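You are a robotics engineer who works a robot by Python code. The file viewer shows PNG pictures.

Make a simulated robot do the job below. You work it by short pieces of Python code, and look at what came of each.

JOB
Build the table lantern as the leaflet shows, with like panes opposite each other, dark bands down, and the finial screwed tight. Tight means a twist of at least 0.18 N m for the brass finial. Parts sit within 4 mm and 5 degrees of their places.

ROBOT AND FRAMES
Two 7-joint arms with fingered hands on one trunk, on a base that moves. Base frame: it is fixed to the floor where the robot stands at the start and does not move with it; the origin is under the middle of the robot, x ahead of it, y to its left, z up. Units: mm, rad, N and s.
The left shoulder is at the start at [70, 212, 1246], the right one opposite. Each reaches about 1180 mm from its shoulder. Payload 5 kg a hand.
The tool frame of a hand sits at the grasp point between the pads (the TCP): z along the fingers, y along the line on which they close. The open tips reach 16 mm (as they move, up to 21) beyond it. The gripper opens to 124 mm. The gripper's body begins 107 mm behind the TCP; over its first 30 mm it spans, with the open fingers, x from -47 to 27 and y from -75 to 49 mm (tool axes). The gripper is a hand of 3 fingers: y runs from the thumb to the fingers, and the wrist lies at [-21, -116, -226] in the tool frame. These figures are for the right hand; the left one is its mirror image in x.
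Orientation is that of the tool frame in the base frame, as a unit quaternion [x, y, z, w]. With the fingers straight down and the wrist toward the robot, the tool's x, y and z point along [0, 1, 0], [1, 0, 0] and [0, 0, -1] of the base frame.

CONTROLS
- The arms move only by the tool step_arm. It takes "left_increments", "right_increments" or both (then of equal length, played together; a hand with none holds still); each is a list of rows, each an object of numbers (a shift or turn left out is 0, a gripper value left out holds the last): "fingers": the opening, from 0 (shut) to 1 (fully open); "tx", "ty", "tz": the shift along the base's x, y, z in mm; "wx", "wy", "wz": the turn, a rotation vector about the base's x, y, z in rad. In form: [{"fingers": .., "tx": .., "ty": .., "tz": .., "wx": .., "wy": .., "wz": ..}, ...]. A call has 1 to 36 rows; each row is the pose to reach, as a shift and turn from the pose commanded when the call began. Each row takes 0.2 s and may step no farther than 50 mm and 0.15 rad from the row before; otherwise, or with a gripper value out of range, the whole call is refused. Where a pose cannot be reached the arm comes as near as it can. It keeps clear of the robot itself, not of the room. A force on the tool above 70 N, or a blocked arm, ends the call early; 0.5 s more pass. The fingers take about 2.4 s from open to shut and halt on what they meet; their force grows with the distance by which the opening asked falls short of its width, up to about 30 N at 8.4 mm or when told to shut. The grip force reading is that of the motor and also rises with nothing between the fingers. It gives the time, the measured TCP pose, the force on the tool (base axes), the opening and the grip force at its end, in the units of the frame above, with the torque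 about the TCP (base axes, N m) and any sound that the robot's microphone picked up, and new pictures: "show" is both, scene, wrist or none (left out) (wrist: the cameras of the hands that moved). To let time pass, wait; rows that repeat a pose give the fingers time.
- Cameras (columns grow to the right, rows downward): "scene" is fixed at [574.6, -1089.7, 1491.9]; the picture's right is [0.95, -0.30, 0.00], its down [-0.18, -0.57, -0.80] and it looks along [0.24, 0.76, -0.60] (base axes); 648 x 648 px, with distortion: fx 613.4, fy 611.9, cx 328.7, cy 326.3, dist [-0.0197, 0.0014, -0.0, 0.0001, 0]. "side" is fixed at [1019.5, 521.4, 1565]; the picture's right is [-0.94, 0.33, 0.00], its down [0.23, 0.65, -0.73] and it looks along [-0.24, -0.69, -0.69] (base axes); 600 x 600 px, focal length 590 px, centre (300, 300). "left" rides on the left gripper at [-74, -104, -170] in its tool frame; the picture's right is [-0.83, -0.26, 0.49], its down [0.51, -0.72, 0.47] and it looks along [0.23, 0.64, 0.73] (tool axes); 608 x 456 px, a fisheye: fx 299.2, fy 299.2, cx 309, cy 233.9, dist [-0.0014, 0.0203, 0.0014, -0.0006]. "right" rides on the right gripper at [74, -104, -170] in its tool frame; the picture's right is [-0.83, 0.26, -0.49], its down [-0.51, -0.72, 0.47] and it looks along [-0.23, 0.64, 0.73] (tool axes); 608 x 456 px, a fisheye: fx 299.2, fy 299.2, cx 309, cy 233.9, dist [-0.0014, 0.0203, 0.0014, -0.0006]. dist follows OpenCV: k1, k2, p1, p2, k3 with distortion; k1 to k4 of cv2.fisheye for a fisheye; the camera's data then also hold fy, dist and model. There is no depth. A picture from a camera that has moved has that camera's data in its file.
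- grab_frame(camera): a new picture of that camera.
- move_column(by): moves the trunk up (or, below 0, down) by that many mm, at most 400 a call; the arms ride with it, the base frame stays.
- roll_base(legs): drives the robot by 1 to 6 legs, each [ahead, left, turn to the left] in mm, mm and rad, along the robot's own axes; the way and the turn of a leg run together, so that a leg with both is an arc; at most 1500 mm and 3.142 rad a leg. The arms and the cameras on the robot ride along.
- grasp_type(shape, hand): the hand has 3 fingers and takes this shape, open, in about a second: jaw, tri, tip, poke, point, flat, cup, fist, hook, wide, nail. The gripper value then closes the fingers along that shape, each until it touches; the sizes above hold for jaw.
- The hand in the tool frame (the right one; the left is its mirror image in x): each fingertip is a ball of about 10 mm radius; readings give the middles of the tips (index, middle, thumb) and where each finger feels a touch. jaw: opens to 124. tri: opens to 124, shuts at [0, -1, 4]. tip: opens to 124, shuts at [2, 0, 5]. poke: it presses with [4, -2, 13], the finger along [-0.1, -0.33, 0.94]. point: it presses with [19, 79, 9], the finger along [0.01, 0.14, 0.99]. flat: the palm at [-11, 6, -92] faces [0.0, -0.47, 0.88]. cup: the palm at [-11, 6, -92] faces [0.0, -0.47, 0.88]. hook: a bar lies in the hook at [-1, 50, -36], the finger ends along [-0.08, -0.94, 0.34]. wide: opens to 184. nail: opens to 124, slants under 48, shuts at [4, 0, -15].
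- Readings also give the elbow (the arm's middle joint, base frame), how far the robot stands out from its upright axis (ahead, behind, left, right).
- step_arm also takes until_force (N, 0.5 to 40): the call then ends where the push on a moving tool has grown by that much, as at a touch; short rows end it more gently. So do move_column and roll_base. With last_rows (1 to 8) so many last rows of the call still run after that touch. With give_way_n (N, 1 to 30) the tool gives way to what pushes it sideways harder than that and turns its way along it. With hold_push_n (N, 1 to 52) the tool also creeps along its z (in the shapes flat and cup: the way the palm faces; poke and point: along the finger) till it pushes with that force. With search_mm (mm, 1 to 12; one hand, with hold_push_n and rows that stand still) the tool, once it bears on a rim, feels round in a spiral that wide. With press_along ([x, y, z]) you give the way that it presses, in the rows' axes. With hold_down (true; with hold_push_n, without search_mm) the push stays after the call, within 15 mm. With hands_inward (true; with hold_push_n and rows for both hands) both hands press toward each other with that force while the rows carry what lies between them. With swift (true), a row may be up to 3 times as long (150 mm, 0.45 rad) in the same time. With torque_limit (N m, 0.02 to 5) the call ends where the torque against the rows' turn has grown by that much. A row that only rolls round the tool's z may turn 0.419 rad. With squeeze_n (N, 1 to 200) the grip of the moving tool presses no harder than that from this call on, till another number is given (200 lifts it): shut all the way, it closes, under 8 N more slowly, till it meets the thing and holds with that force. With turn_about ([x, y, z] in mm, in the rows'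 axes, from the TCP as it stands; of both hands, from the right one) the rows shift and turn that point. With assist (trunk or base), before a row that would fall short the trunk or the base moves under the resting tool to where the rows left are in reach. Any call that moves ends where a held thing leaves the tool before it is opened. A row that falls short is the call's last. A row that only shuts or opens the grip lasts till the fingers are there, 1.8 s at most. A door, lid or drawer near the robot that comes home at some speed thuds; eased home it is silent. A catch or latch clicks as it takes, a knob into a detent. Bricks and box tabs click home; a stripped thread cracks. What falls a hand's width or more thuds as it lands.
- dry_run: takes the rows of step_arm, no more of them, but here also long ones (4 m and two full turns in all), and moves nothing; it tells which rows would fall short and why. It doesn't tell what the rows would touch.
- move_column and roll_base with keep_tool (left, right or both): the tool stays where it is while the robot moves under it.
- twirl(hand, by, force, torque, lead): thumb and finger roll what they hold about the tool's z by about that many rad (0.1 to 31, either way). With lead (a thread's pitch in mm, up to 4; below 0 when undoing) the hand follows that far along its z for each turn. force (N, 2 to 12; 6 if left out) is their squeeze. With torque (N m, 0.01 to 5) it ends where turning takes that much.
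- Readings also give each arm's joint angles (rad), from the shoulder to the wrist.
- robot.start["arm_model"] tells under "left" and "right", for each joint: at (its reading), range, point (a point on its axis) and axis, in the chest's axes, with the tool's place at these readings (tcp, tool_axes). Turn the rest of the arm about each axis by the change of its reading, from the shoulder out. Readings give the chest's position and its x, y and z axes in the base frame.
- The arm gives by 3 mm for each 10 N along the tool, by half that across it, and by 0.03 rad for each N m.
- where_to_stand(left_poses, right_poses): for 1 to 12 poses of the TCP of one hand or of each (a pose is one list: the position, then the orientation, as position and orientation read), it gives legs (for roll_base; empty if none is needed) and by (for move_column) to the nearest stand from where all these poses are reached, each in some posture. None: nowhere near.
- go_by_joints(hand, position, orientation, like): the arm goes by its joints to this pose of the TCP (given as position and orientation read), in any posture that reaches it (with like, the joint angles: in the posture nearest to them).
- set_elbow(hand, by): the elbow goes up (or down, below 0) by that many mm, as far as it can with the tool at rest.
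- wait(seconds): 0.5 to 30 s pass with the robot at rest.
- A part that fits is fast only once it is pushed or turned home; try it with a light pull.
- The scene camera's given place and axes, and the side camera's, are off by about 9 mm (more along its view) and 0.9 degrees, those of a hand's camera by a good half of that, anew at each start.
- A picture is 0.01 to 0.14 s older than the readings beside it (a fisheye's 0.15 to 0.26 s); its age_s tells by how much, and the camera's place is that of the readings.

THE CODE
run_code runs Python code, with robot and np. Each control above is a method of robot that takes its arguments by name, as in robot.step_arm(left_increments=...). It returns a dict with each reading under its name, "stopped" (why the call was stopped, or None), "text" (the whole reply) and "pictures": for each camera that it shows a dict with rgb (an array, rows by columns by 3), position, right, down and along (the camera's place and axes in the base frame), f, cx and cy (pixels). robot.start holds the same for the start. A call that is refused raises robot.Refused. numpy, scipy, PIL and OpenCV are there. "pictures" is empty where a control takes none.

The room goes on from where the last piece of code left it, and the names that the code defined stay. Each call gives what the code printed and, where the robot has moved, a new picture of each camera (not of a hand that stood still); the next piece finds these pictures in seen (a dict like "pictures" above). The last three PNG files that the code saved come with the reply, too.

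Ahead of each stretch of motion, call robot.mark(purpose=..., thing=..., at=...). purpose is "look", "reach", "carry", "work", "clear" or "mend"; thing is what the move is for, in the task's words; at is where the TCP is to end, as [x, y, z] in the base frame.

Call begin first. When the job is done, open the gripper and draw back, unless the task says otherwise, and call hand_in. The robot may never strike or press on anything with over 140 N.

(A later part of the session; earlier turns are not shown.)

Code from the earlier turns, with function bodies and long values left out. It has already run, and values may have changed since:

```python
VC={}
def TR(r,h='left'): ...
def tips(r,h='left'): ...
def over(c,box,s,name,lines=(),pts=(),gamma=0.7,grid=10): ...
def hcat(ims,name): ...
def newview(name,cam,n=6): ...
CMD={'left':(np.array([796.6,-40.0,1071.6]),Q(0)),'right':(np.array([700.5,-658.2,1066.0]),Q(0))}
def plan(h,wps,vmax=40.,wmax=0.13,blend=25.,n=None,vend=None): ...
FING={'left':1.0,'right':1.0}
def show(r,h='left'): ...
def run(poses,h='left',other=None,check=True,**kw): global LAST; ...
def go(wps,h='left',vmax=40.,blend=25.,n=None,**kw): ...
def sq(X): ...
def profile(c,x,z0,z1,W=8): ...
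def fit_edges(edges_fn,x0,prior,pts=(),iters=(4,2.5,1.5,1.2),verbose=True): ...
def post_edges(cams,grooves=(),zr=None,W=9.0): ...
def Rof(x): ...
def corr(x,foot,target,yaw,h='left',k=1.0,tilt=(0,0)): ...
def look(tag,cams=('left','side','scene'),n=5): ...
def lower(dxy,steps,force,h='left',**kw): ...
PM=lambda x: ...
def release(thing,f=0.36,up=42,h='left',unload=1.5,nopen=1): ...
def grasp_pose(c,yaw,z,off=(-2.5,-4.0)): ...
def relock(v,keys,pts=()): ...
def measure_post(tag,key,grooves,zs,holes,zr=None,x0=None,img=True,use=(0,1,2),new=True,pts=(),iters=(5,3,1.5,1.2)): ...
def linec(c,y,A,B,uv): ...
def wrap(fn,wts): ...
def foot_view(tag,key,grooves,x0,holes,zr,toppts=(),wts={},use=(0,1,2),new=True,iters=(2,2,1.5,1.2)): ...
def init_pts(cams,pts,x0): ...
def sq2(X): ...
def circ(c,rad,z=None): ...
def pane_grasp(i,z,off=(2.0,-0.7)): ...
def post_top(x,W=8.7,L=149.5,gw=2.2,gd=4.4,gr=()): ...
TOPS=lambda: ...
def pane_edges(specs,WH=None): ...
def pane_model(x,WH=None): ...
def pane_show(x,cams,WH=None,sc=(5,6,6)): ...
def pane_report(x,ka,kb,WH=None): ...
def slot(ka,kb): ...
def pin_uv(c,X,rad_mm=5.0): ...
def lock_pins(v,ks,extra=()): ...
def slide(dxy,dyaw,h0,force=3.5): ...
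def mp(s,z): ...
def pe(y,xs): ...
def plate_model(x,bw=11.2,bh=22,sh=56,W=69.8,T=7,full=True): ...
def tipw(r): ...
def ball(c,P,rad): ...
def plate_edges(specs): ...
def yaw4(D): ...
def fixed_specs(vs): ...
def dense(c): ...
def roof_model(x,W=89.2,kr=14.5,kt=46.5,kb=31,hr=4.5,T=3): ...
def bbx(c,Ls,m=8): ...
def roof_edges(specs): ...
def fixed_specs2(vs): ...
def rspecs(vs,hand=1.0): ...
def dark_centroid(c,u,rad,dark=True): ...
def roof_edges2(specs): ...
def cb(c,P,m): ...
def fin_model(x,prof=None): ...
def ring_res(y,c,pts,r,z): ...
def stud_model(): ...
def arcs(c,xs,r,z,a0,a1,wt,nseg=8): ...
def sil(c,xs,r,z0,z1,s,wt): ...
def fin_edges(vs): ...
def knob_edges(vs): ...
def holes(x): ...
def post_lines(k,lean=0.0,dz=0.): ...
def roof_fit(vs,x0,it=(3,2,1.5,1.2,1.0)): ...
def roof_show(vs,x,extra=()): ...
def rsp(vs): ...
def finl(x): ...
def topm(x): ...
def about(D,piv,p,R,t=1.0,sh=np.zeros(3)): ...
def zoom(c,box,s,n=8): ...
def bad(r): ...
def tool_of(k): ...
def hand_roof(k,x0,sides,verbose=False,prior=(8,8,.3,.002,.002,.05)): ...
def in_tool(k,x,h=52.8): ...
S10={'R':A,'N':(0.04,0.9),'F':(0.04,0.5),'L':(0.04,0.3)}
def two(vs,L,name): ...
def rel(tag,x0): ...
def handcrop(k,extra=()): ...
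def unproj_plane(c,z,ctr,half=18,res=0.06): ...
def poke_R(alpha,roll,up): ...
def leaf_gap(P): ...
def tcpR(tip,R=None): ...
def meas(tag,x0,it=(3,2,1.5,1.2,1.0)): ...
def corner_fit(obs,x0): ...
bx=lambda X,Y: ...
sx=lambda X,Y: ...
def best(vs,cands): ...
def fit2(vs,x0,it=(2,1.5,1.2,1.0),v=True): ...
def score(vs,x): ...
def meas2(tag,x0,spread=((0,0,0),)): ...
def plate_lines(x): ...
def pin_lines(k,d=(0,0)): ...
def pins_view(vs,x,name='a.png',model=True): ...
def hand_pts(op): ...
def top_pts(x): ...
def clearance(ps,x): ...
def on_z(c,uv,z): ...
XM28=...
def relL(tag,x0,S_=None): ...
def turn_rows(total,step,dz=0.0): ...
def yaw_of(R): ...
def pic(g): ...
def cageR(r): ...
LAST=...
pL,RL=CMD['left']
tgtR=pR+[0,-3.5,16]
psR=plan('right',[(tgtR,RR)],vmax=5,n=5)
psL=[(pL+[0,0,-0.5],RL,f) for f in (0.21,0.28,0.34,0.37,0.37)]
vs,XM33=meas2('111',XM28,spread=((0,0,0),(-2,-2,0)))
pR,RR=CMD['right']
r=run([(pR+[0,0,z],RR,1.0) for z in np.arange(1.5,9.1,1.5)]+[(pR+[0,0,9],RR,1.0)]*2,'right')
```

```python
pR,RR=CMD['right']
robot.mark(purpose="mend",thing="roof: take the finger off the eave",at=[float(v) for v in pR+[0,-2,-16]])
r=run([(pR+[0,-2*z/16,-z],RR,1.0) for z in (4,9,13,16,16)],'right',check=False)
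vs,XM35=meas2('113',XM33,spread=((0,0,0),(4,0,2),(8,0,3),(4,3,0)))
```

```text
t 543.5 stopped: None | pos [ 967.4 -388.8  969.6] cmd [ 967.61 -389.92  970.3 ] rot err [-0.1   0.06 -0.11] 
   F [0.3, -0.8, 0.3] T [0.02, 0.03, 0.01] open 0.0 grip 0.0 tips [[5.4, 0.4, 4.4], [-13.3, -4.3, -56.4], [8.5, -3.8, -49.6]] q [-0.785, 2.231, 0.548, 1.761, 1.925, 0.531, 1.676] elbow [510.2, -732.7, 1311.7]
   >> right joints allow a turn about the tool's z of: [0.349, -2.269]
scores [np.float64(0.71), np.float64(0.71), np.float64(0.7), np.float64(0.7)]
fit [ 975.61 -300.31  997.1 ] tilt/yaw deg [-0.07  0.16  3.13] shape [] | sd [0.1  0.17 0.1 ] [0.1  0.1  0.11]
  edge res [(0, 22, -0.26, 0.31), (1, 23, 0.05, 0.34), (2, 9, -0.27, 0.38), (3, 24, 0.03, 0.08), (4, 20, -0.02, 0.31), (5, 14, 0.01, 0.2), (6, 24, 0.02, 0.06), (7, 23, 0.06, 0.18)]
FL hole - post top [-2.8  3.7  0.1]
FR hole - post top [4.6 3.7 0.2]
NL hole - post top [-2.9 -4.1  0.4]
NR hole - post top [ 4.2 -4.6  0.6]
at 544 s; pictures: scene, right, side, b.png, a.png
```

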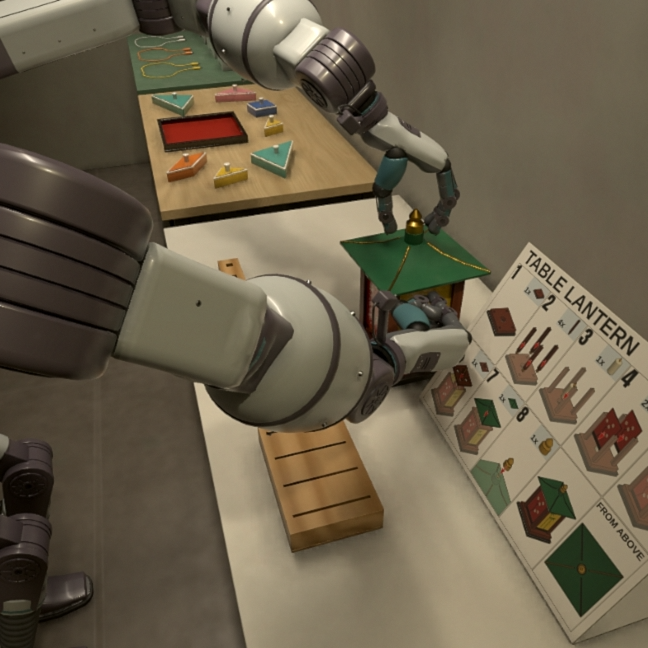

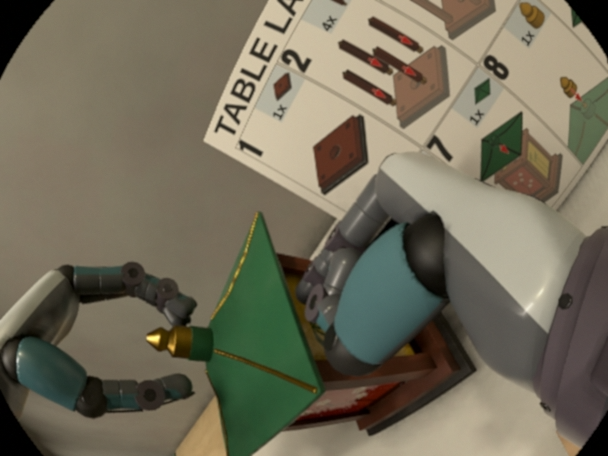

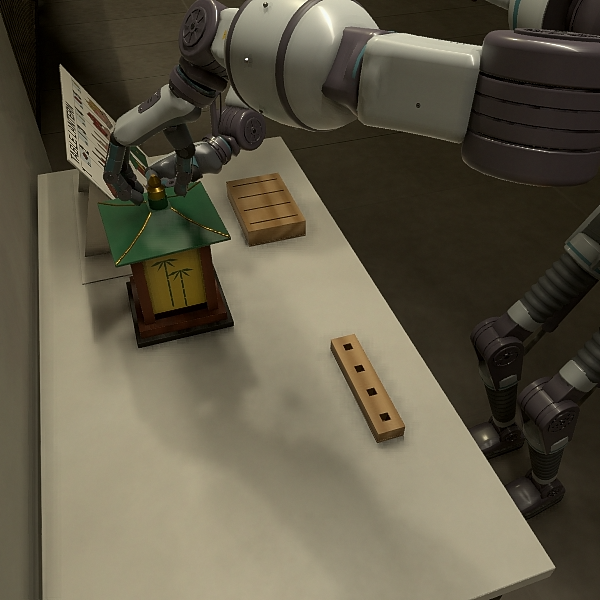

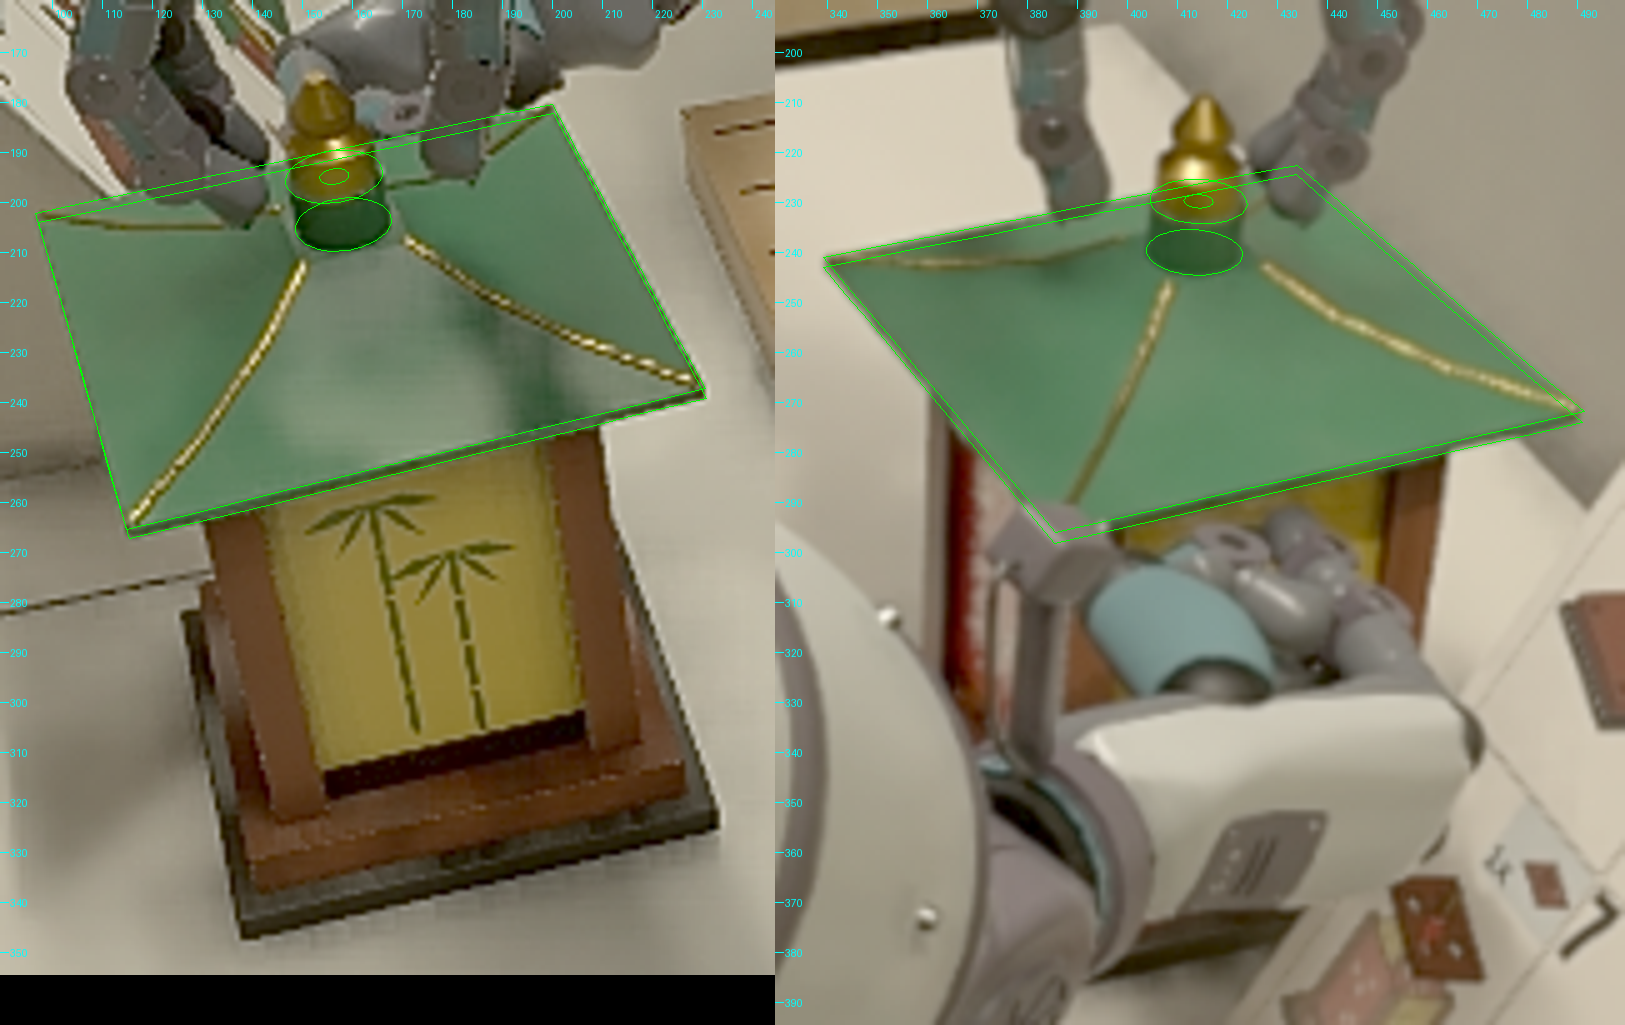

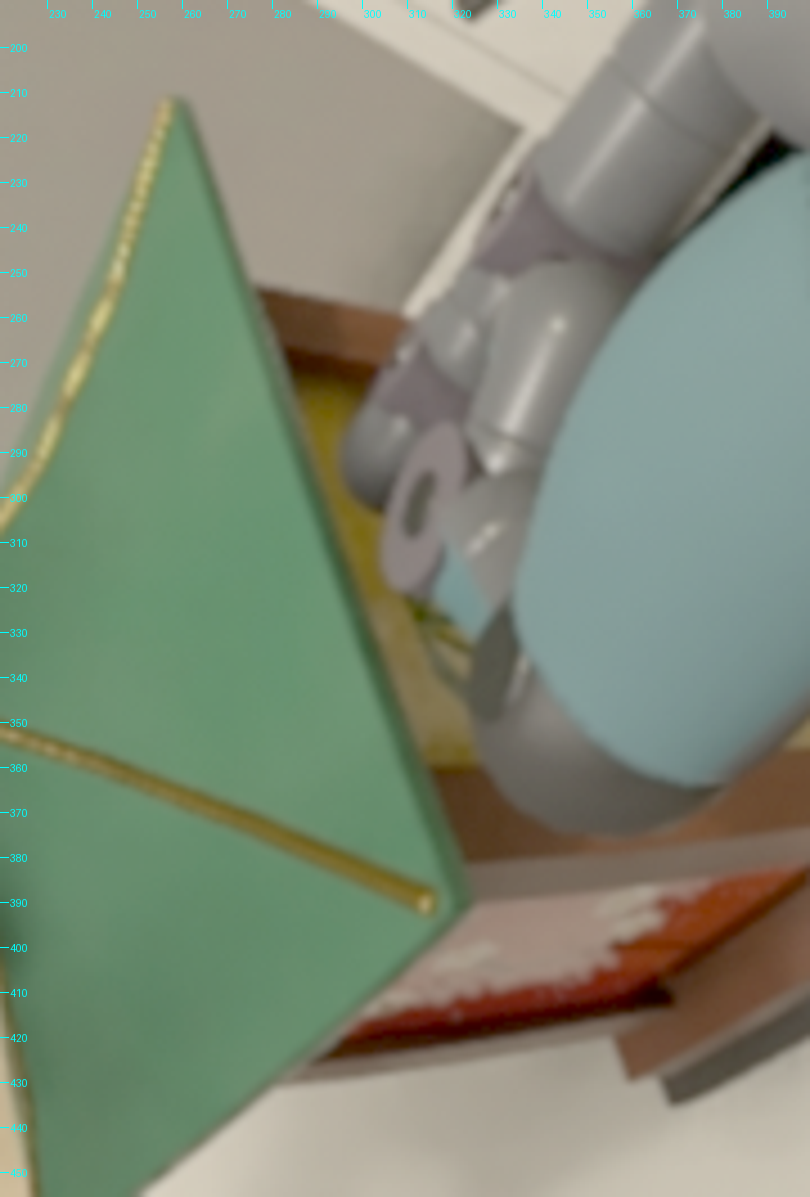

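```python
vs112=[VC[c+'112'] for c in ('left','side','scene','right')]
res=[]
for dx,dy,dz,rx,da in [(9,1,1,0,3),(11,1,2,-1,4),(8,0,0,0,2),(10,3,2,-1,3),(12,0,1,0,5)]:
    try:
        x=fit2(vs112,XM33+[dx,dy,dz,np.radians(rx),0,np.radians(da)],it=(3,2,1.5,1.2),v=False); res.append((score(vs112,x),x))
    except Exception as ex: pass
res.sort(key=lambda a:-a[0]); print([round(a[0],2) for a in res])
x=fit2(vs112,res[0][1],it=(1.2,1.0)); roof_show(vs112,x)
L=sum([post_lines(k,0,0) for k in ('FL','FR','NL','NR')],[])
two(vs,L,'c.png')
```

```text
[np.float64(0.76), np.float64(0.76), np.float64(0.76), np.float64(0.76), np.float64(0.76)]
fit [ 984.09 -299.81  999.02] tilt/yaw deg [-1.03  0.44  4.62] shape [] | sd [0.11 0.16 0.09] [0.09 0.09 0.1 ]
  edge res [(0, 22, -0.3, 0.35), (1, 23, 0.02, 0.2), (2, 16, 0.04, 0.5), (3, 24, 0.03, 0.08), (4, 23, -0.06, 0.41), (5, 18, 0.05, 0.16), (6, 24, -0.01, 0.07), (7, 23, 0.04, 0.15)]
FL hole - post top [4.  5.3 0.7]
FR hole - post top [14.3  5.5  2.6]
NL hole - post top [ 4.1 -5.3  1.8]
NR hole - post top [14.1 -5.7  3.8]
at 544 s; pictures: b.png, c.png
```

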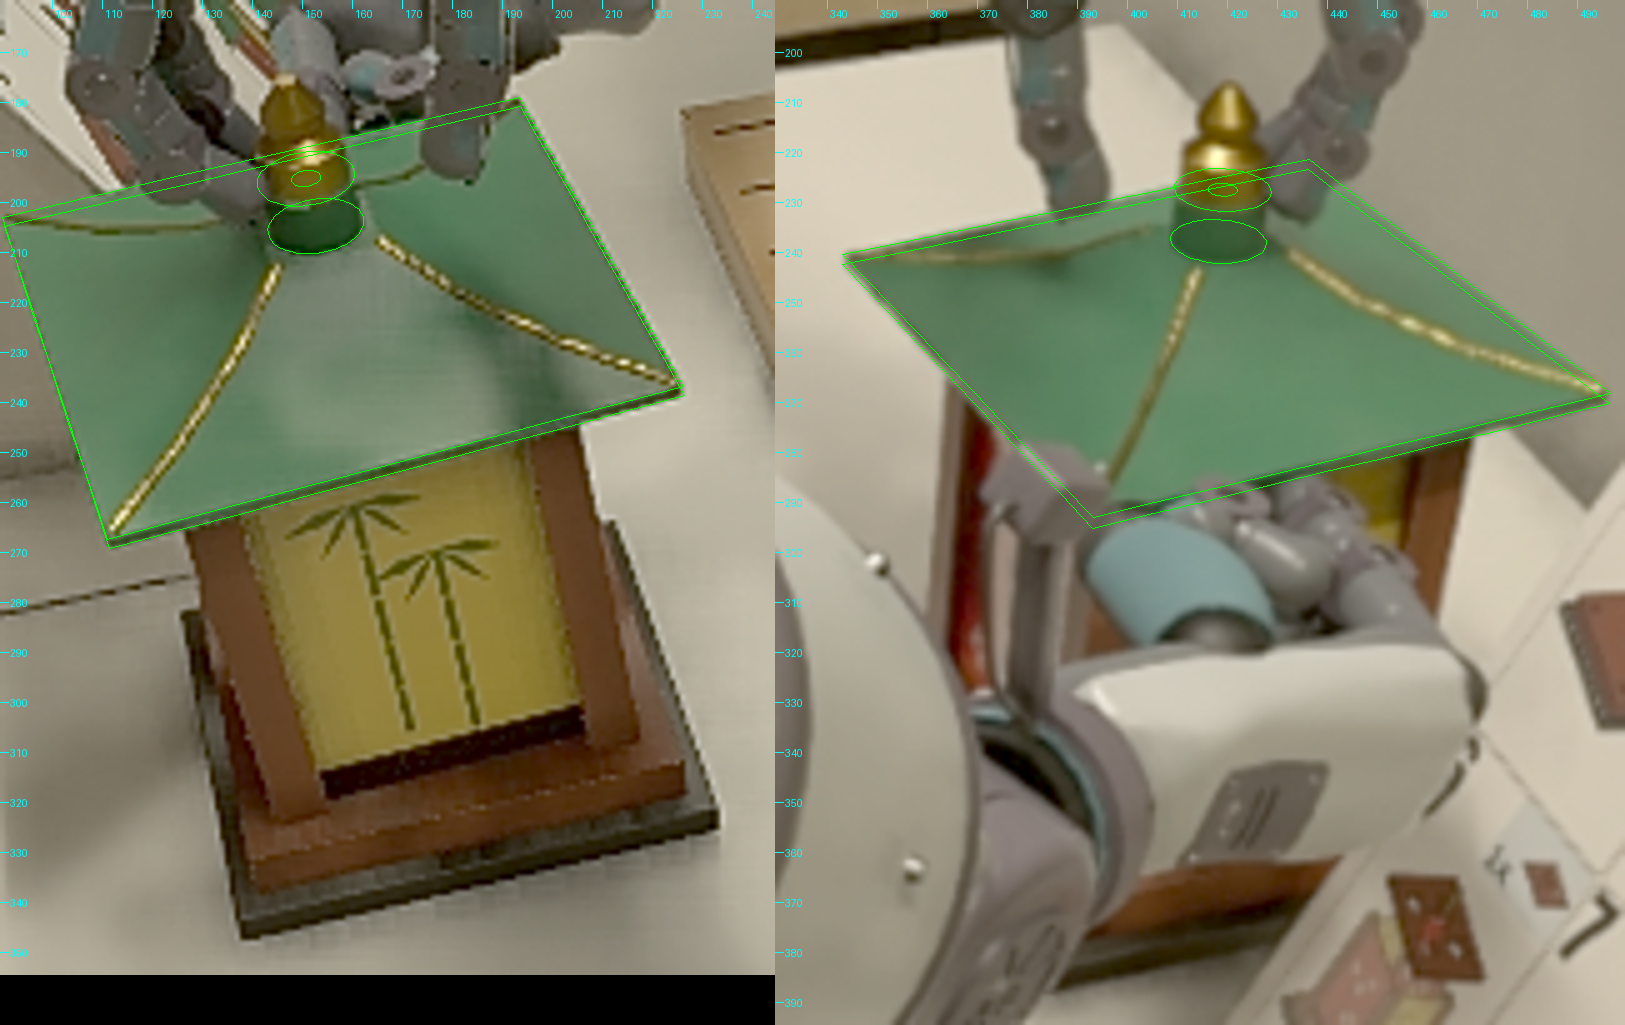

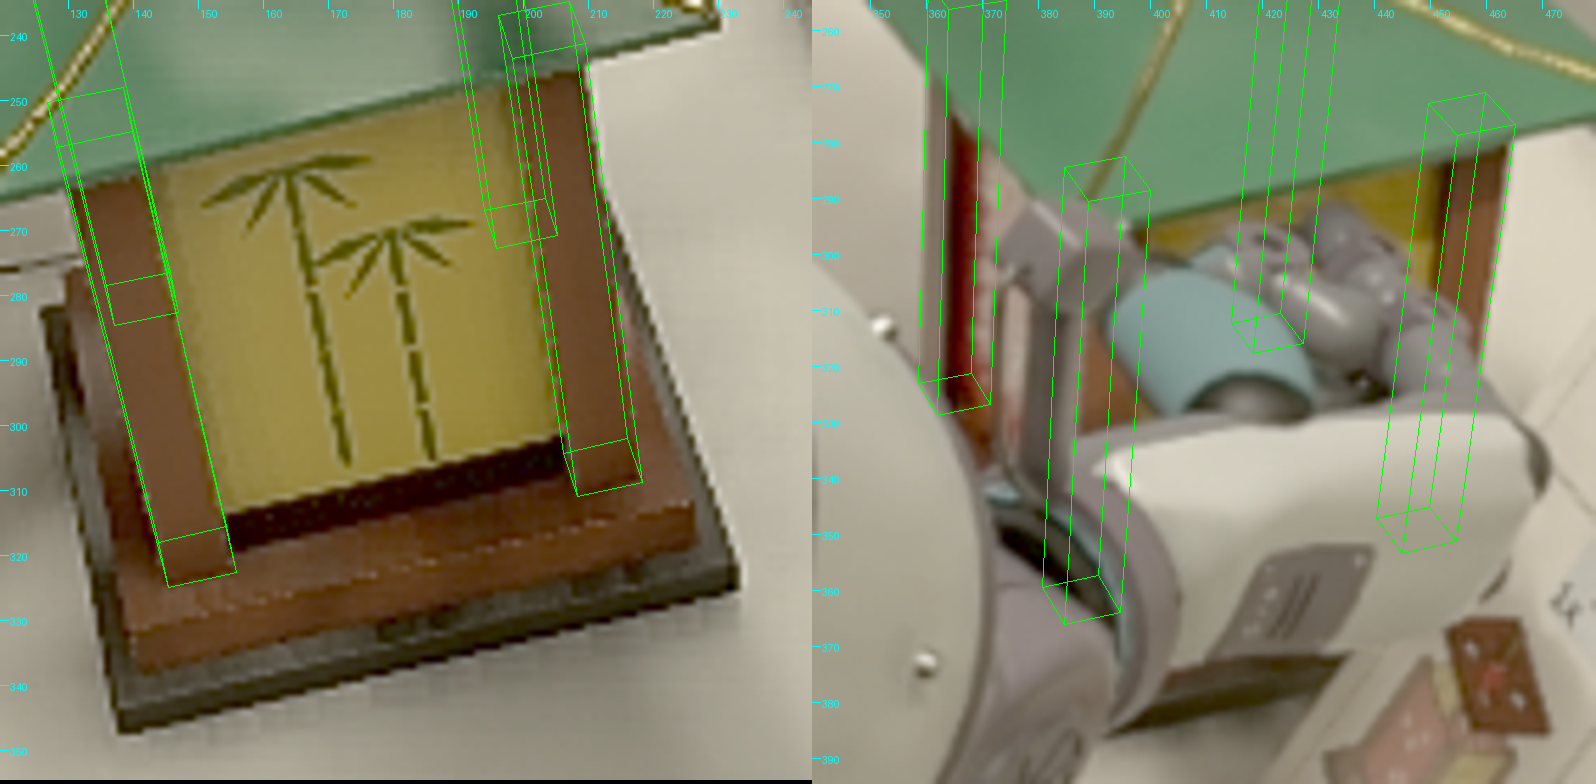

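```python
print([k for k in VC if k.startswith('right')][-25:])
ims=[over(VC[k],(120,280,230,410),7,None,[],[],0.6) for k in ('right104','right107')]
hcat(ims,'a.png')
ks=[k for k in VC if k.startswith('right')]
ims=[over(VC[k],(120,280,230,410),5,None,[],[],0.6) for k in ks if k[5:] in ('96','97','98','99')]
if ims: hcat(ims,'b.png')
```

```text
['right79', 'right80', 'right81', 'right82', 'right83', 'right84', 'right85', 'right86', 'right87', 'right88', 'right89', 'right90', 'right91', 'right92', 'right93', 'right94', 'right96', 'right97', 'right98', 'right99', 'right104', 'right107', 'right111', 'right112', 'right113']
at 544 s; pictures: a.png
```

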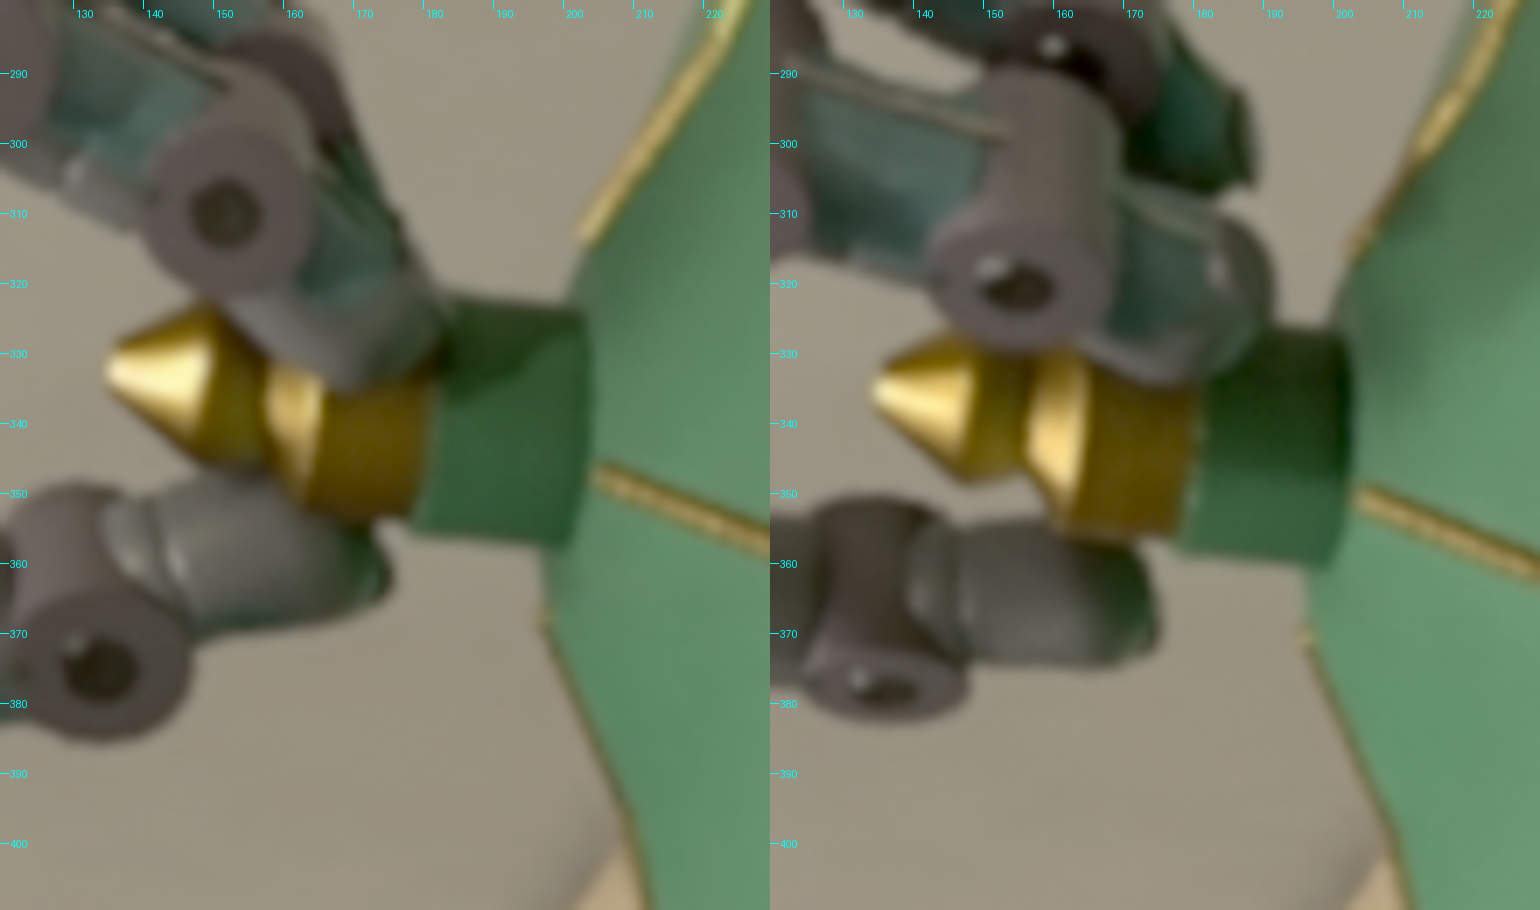

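```python
e,xh=relL('114',XM35,S10)
pm,Rm=TR(LAST); p,R=CMD['left']
c=pm+Rm.apply(e); tgt=c-R.apply([0.3,3.9,18.0]); print(c,tgt)
tgt=tgt+[0,0,0.7]
robot.mark(purpose="reach",thing="brass finial, at its neck",at=[float(v) for v in tgt])
r=go([(tgt,R,0.27)],'left',vmax=4)
e,xh=relL('115',XM35,S10)
v=newview('right115','right',4)
T_=tips(r)
over(v,(110,280,230,410),7,'a.png',[],[t[None] for t in T_],0.6)
```

```text
collar in tool [-1.64  4.46  4.65] roof [ 975.13 -300.43  998.03] 3.06
[ 974.72 -299.18 1052.15] [ 970.83 -298.8  1070.15]
t 545.0 stopped: None | pos [ 971.1 -299.1 1069.7] cmd [ 970.83 -298.8  1070.85] rot err [-0.09 -0.07  0.18] 
   F [0.6, -0.9, -0.4] T [-0.03, 0.02, 0.02] open 33.4 grip 0.1 tips [[-12.3, 26.4, 5.4], [12.6, 27.1, 5.5], [0.1, -26.6, 3.9]] q [2.26, 0.248, -1.775, 1.499, 1.194, -1.157, 1.213] elbow [672.2, 141.8, 1344.6]
   >> left joints allow a turn about the tool's z of: [2.269, -2.094]
collar in tool [-0.94  4.37 18.82] roof [ 976.01 -300.27  997.41] 3.03
at 545 s; pictures: scene, left, side, a.png
```

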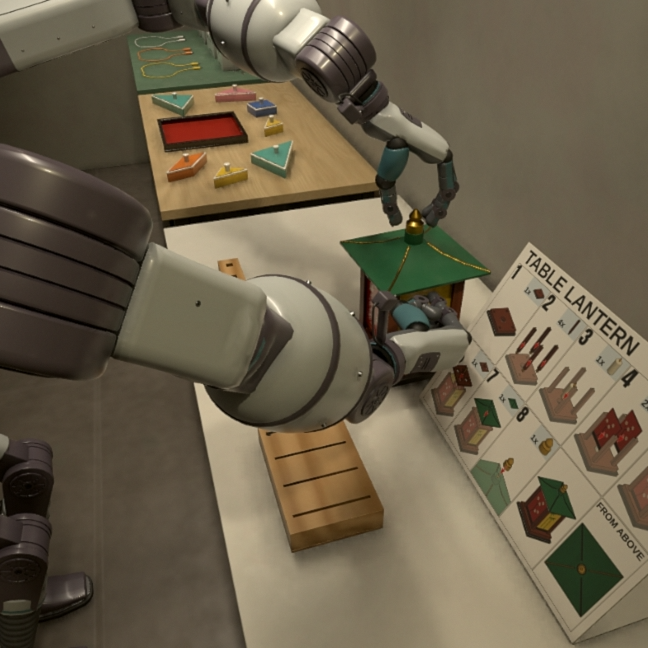

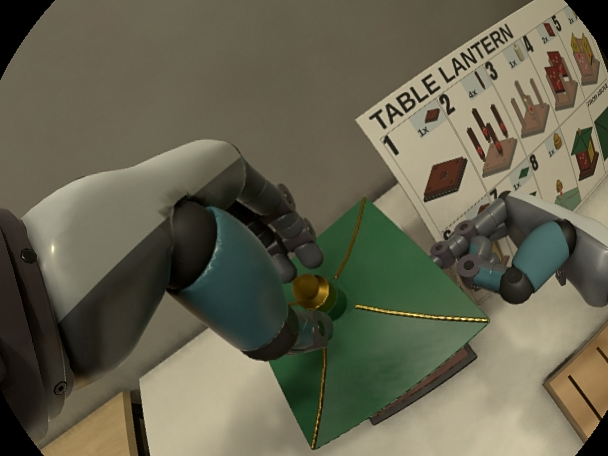

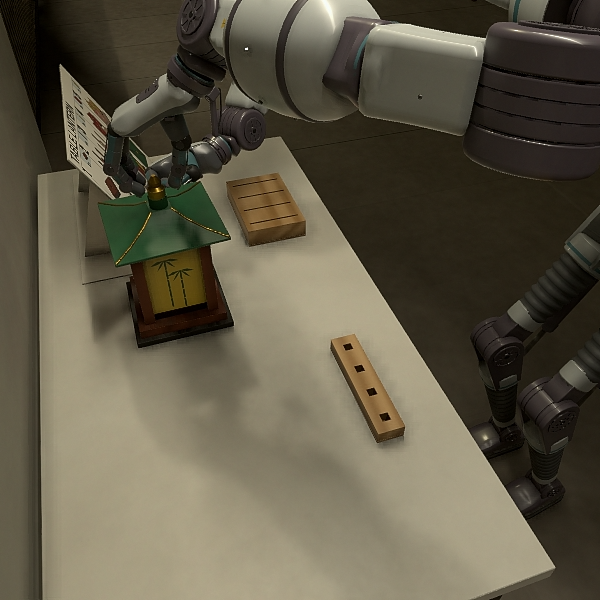

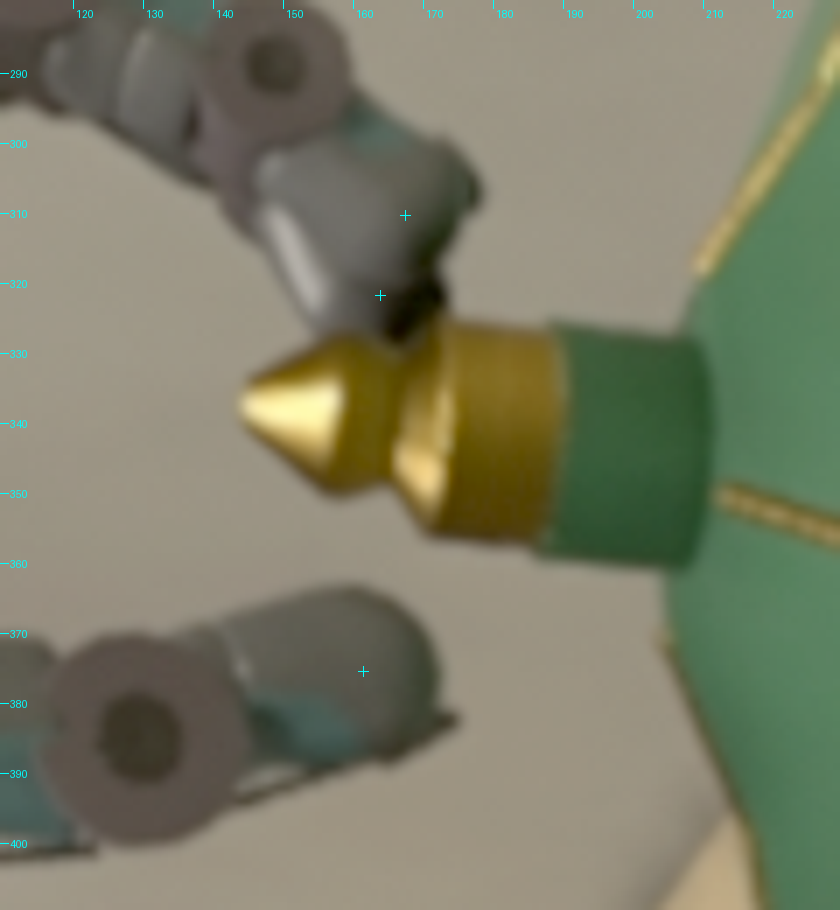

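```python
p,R=CMD['left']
p2=p+R.apply([-1.0,0,0.8])
r=run([(p2,R,f) for f in (0.21,0.15,0.10,0.06,0.04,0.04,0.04)],'left',squeeze_n=8)
print(cageR(r))
v=newview('right116','right',2)
over(v,(110,280,230,410),7,'a.png',[],[t[None] for t in tips(r)],0.6)
r=robot.wait(seconds=0.5); LAST=r
print(r['t'],r['left_position'],r['left_ft_force'],r['left_mean force'],r['left_ft_torque'],r['left_opening'],r['left_grasp_force'],cageR(r),r['left_fingertips'],r.get('left_touch'))
```

```text
t 548.3 stopped: None | pos [ 970.7 -299.2 1071.1] cmd [ 970.65 -299.78 1070.05] rot err [-0.01 -0.16  0.18] 
   F [0.3, 0.6, 2.1] T [0.0, -0.06, 0.02] open 15.0 grip 8.0 tips [[-11.9, 15.1, 4.4], [11.4, 17.6, 3.9], [-1.1, -15.3, 3.4]] q [2.26, 0.246, -1.775, 1.499, 1.192, -1.157, 1.216] elbow [675.7, 141.8, 1344.3]
   >> left_mean force: [0.44, 0.3, 1.0]
   >> left_touch: [[-8.4, 9.8, 5.1], [7.1, 13.8, 15.1], [-1.5, -6.0, 1.0]]
   >> left joints allow a turn about the tool's z of: [2.269, -2.094]
(array([1.2, 2.6]), 18.09)
548.8 [970.7, -299.1, 1070.8] [0.6, 0.4, 1.8] [0.85, 0.6, 2.17] [0.01, -0.08, 0.03] 15.6 7.9 (array([1.4, 2.6]), 18.04) [[-12.1, 14.5, 3.8], [11.4, 17.6, 3.9], [-1.1, -15.3, 3.4]] [[-7.7, 10.2, 5.7], [6.0, 13.8, 13.5], [-0.9, -6.4, 0.5]]
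at 549 s; pictures: scene, left, side, a.png
```

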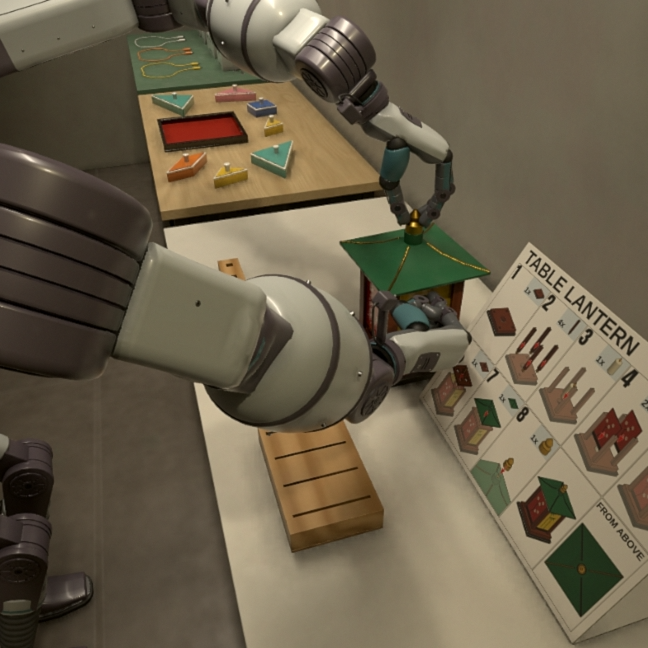

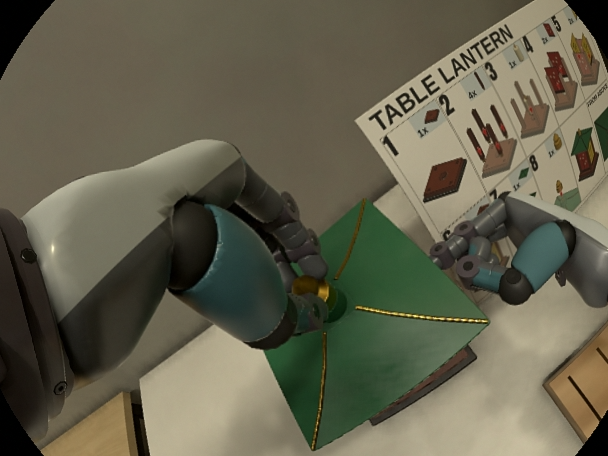

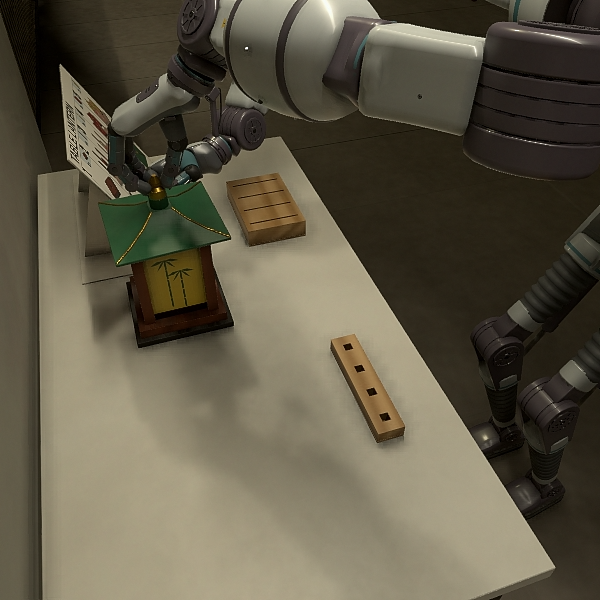

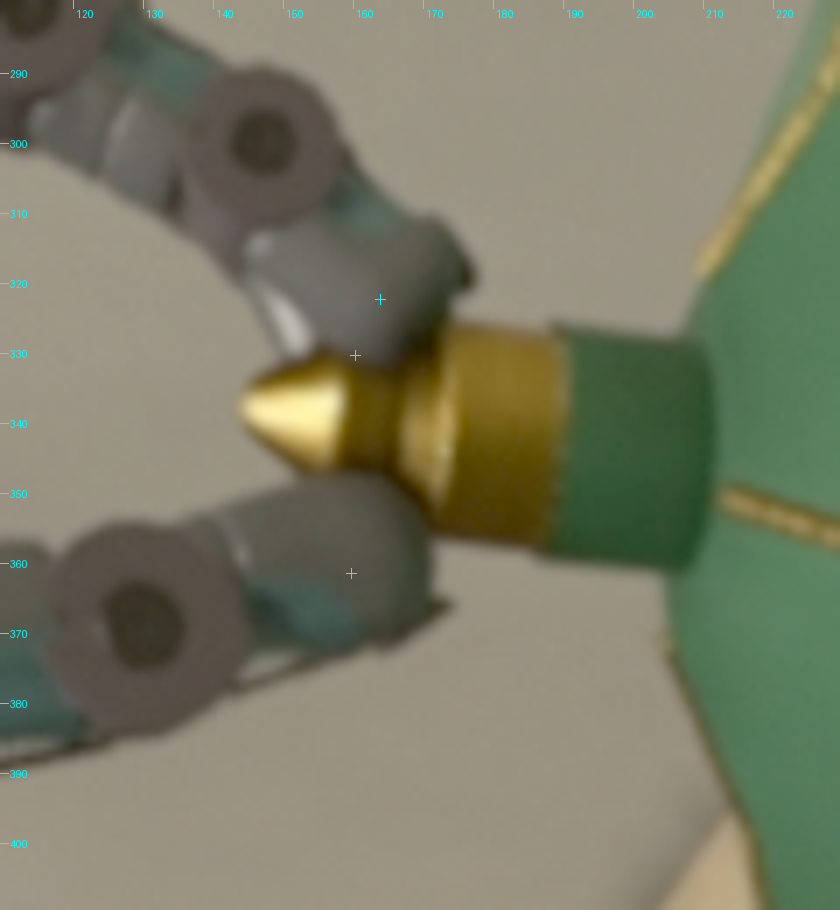

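```python
p,R=CMD['left']; ax=p+R.apply([0.3,3.5,0])
robot.mark(purpose="work",thing="brass finial: screw tight",at=[float(v) for v in p])
FING['left']=0.04
r=run(turn_rows(0.56,0.07,dz=1.0),'left',torque_limit=0.19,squeeze_n=10)
print(yaw_of(TR(r)[1]),cageR(r))
v=newview('right117','right',2)
over(v,(110,280,230,410),7,'c.png',[],[t[None] for t in tips(r)],0.6)
e,xh=relL('117',XM35,S10)
```

```text
t 550.9 stopped: None | pos [ 970.4 -296.7 1069.8] cmd [ 971.35 -297.97 1070.94] rot err [-0.01 -0.26  0.76] 
   F [2.0, 0.7, 1.1] T [-0.06, -0.11, 0.09] open 12.2 grip 10.1 tips [[-11.6, 16.1, 5.4], [12.4, 14.7, 2.6], [-0.2, -15.0, 2.6]] q [2.183, 0.323, -1.689, 1.45, 1.426, -0.93, 0.497] elbow [670.5, 176.9, 1314.9]
   >> left_touch: [[-9.9, 10.3, 7.2], [6.7, 8.8, 13.5], [-2.7, -6.3, 2.0]]
   >> left joints allow a turn about the tool's z of: [1.745, -2.618]
-41.33053192799796 (array([-0.3,  2.6]), 17.59)
collar in tool [-4.36  3.58 18.9 ] roof [ 971.12 -302.49  997.33] -0.68
at 551 s; pictures: scene, left, side, c.png
```

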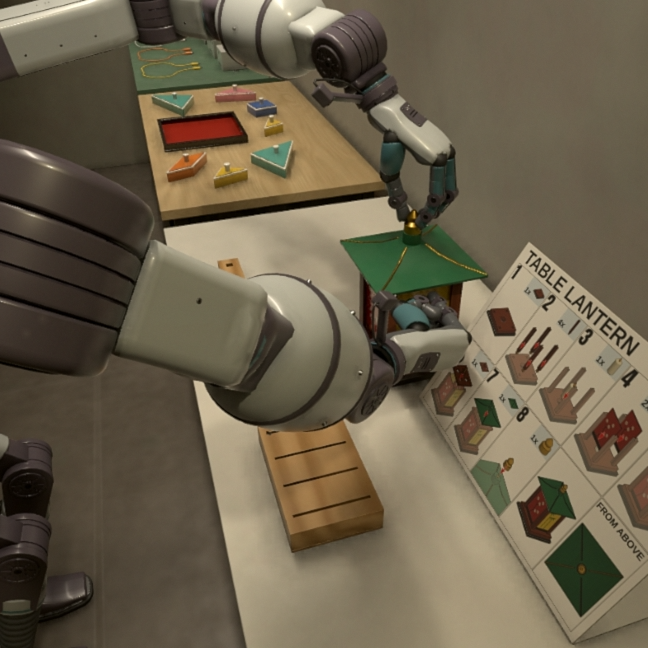

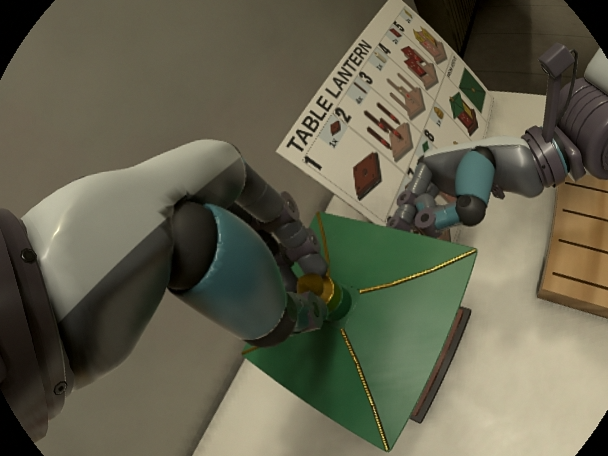

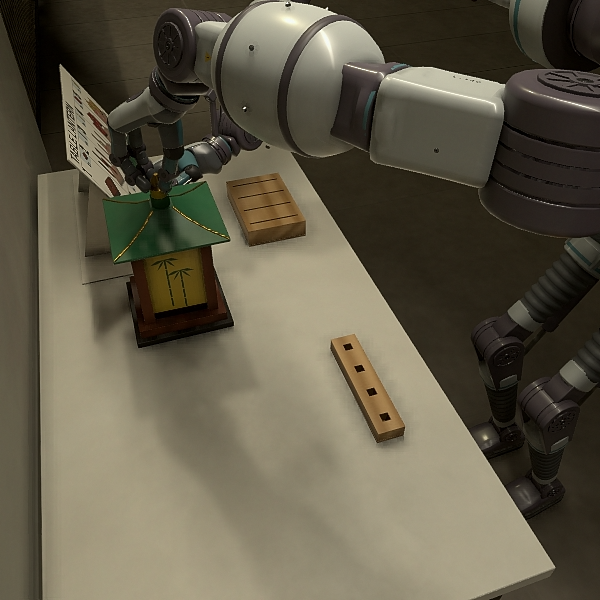

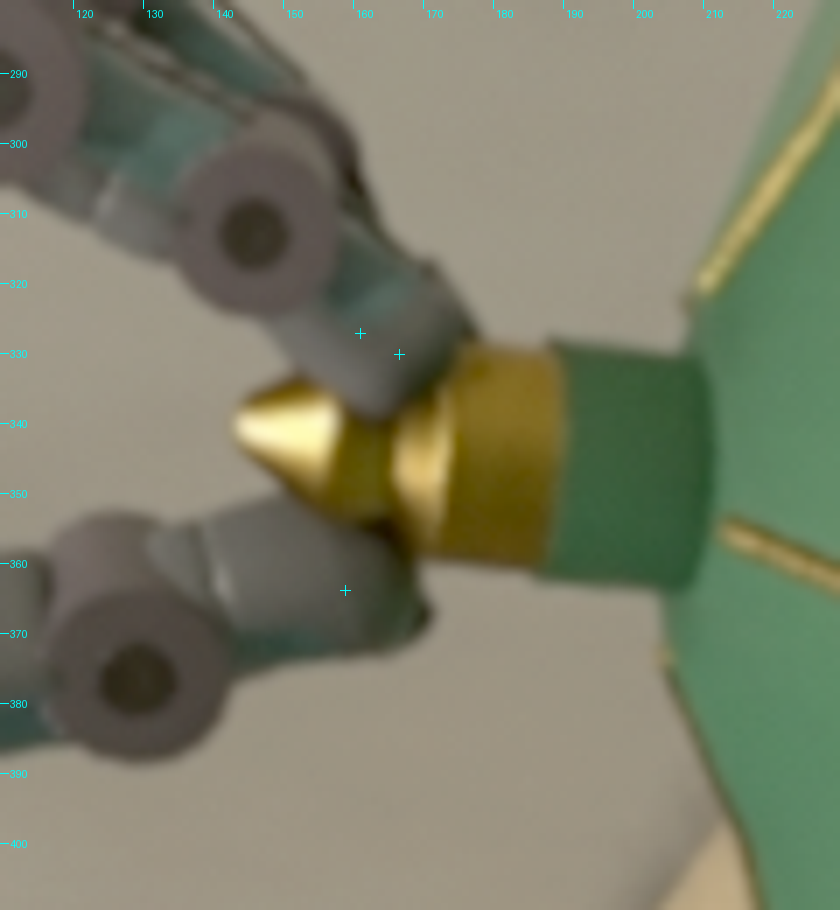

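```python
def meanT(n=4):
    global LAST
    A=[]
    for i in range(n):
        r=robot.wait(seconds=0.5); LAST=r; A.append(r['left_ft_torque']+r['left_mean force'])
    print('mean T,F',np.mean(A,0).round(3),'Tz',[a[2] for a in A],r['left_grasp_force'],cageR(r),r['left_fingertips'],r.get('left_touch'))
    return np.mean(A,0)
m=meanT(2)
p,R=CMD['left']; ax=p+R.apply([-3.8,3.4,0])
ps=turn_rows(0.56,0.07,dz=0.5)
ps=[(q+np.array([2.6,1.5,0])*min(1,(i+1)/3),S_,0.02) for i,(q,S_,f) in enumerate(ps)]
ps=[(p,R,0.02)]*3+ps
r=run(ps,'left',torque_limit=0.14,squeeze_n=15)
print(yaw_of(TR(r)[1]),cageR(r))
v=newview('right118','right',2)
over(v,(110,280,230,410),7,'c.png',[],[t[None] for t in tips(r)],0.6)
vs,XM36=meas2('118',np.r_[974,-300.5,997.1,0,0,-0.01],spread=((0,0,0),(-3,-3,0),(0,0,-3),(0,0,2)))
```

```text
mean T,F [-0.06 -0.05  0.09  0.73  0.55  1.18] Tz [0.06, 0.11] 9.9 (array([-1.9,  2.5]), 17.57) [[-12.9, 16.2, 4.4], [12.7, 12.2, 2.8], [-0.2, -15.0, 2.6]] [[-9.1, 10.6, 6.6], [6.8, 9.1, 13.0], [-2.1, -7.0, 1.9]]
t 555.1 stopped: None | pos [ 976.5 -295.7 1071.8] cmd [ 976.66 -297.26 1071.33] rot err [-0.11 -0.02  0.5 ] 
   F [1.1, 1.3, 0.0] T [-0.06, -0.02, 0.11] open 9.0 grip 14.9 tips [[-12.0, 17.4, 5.4], [14.2, 6.6, 2.3], [-0.4, -13.5, 3.1]] q [2.066, 0.288, -1.515, 1.239, 1.812, -1.033, -0.389] elbow [679.7, 161.0, 1264.8]
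   >> left_touch: [[-8.9, 12.2, 6.6], [6.8, 3.1, 7.7], [-1.4, -5.2, 0.8]]
   >> left joints allow a turn about the tool's z of: [1.047, -3.142]
-73.67496496758685 (array([-2.5,  3.4]), 16.98)
scores [np.float64(0.76), np.float64(0.76), np.float64(0.75), np.float64(0.75)]
fit [ 975.4  -300.74  997.32] tilt/yaw deg [ 0.03  0.16 -0.76] shape [] | sd [0.1  0.16 0.1 ] [0.08 0.11 0.1 ]
  edge res [(0, 22, -0.25, 0.33), (1, 24, 0.0, 0.37), (2, 21, -0.03, 0.34), (3, 24, 0.07, 0.05), (4, 22, 0.16, 0.28), (5, 12, 0.03, 0.13), (6, 24, -0.01, 0.11), (7, 23, 0.03, 0.07)]
FL hole - post top [ 0.8 -0.3  0.4]
FR hole - post top [ 0.7 -0.5  0.3]
NL hole - post top [ 0.5 -0.7  0.7]
NR hole - post top [ 0.2 -1.4  0.8]
at 555 s; pictures: scene, left, side, c.png, b.png, a.png
```

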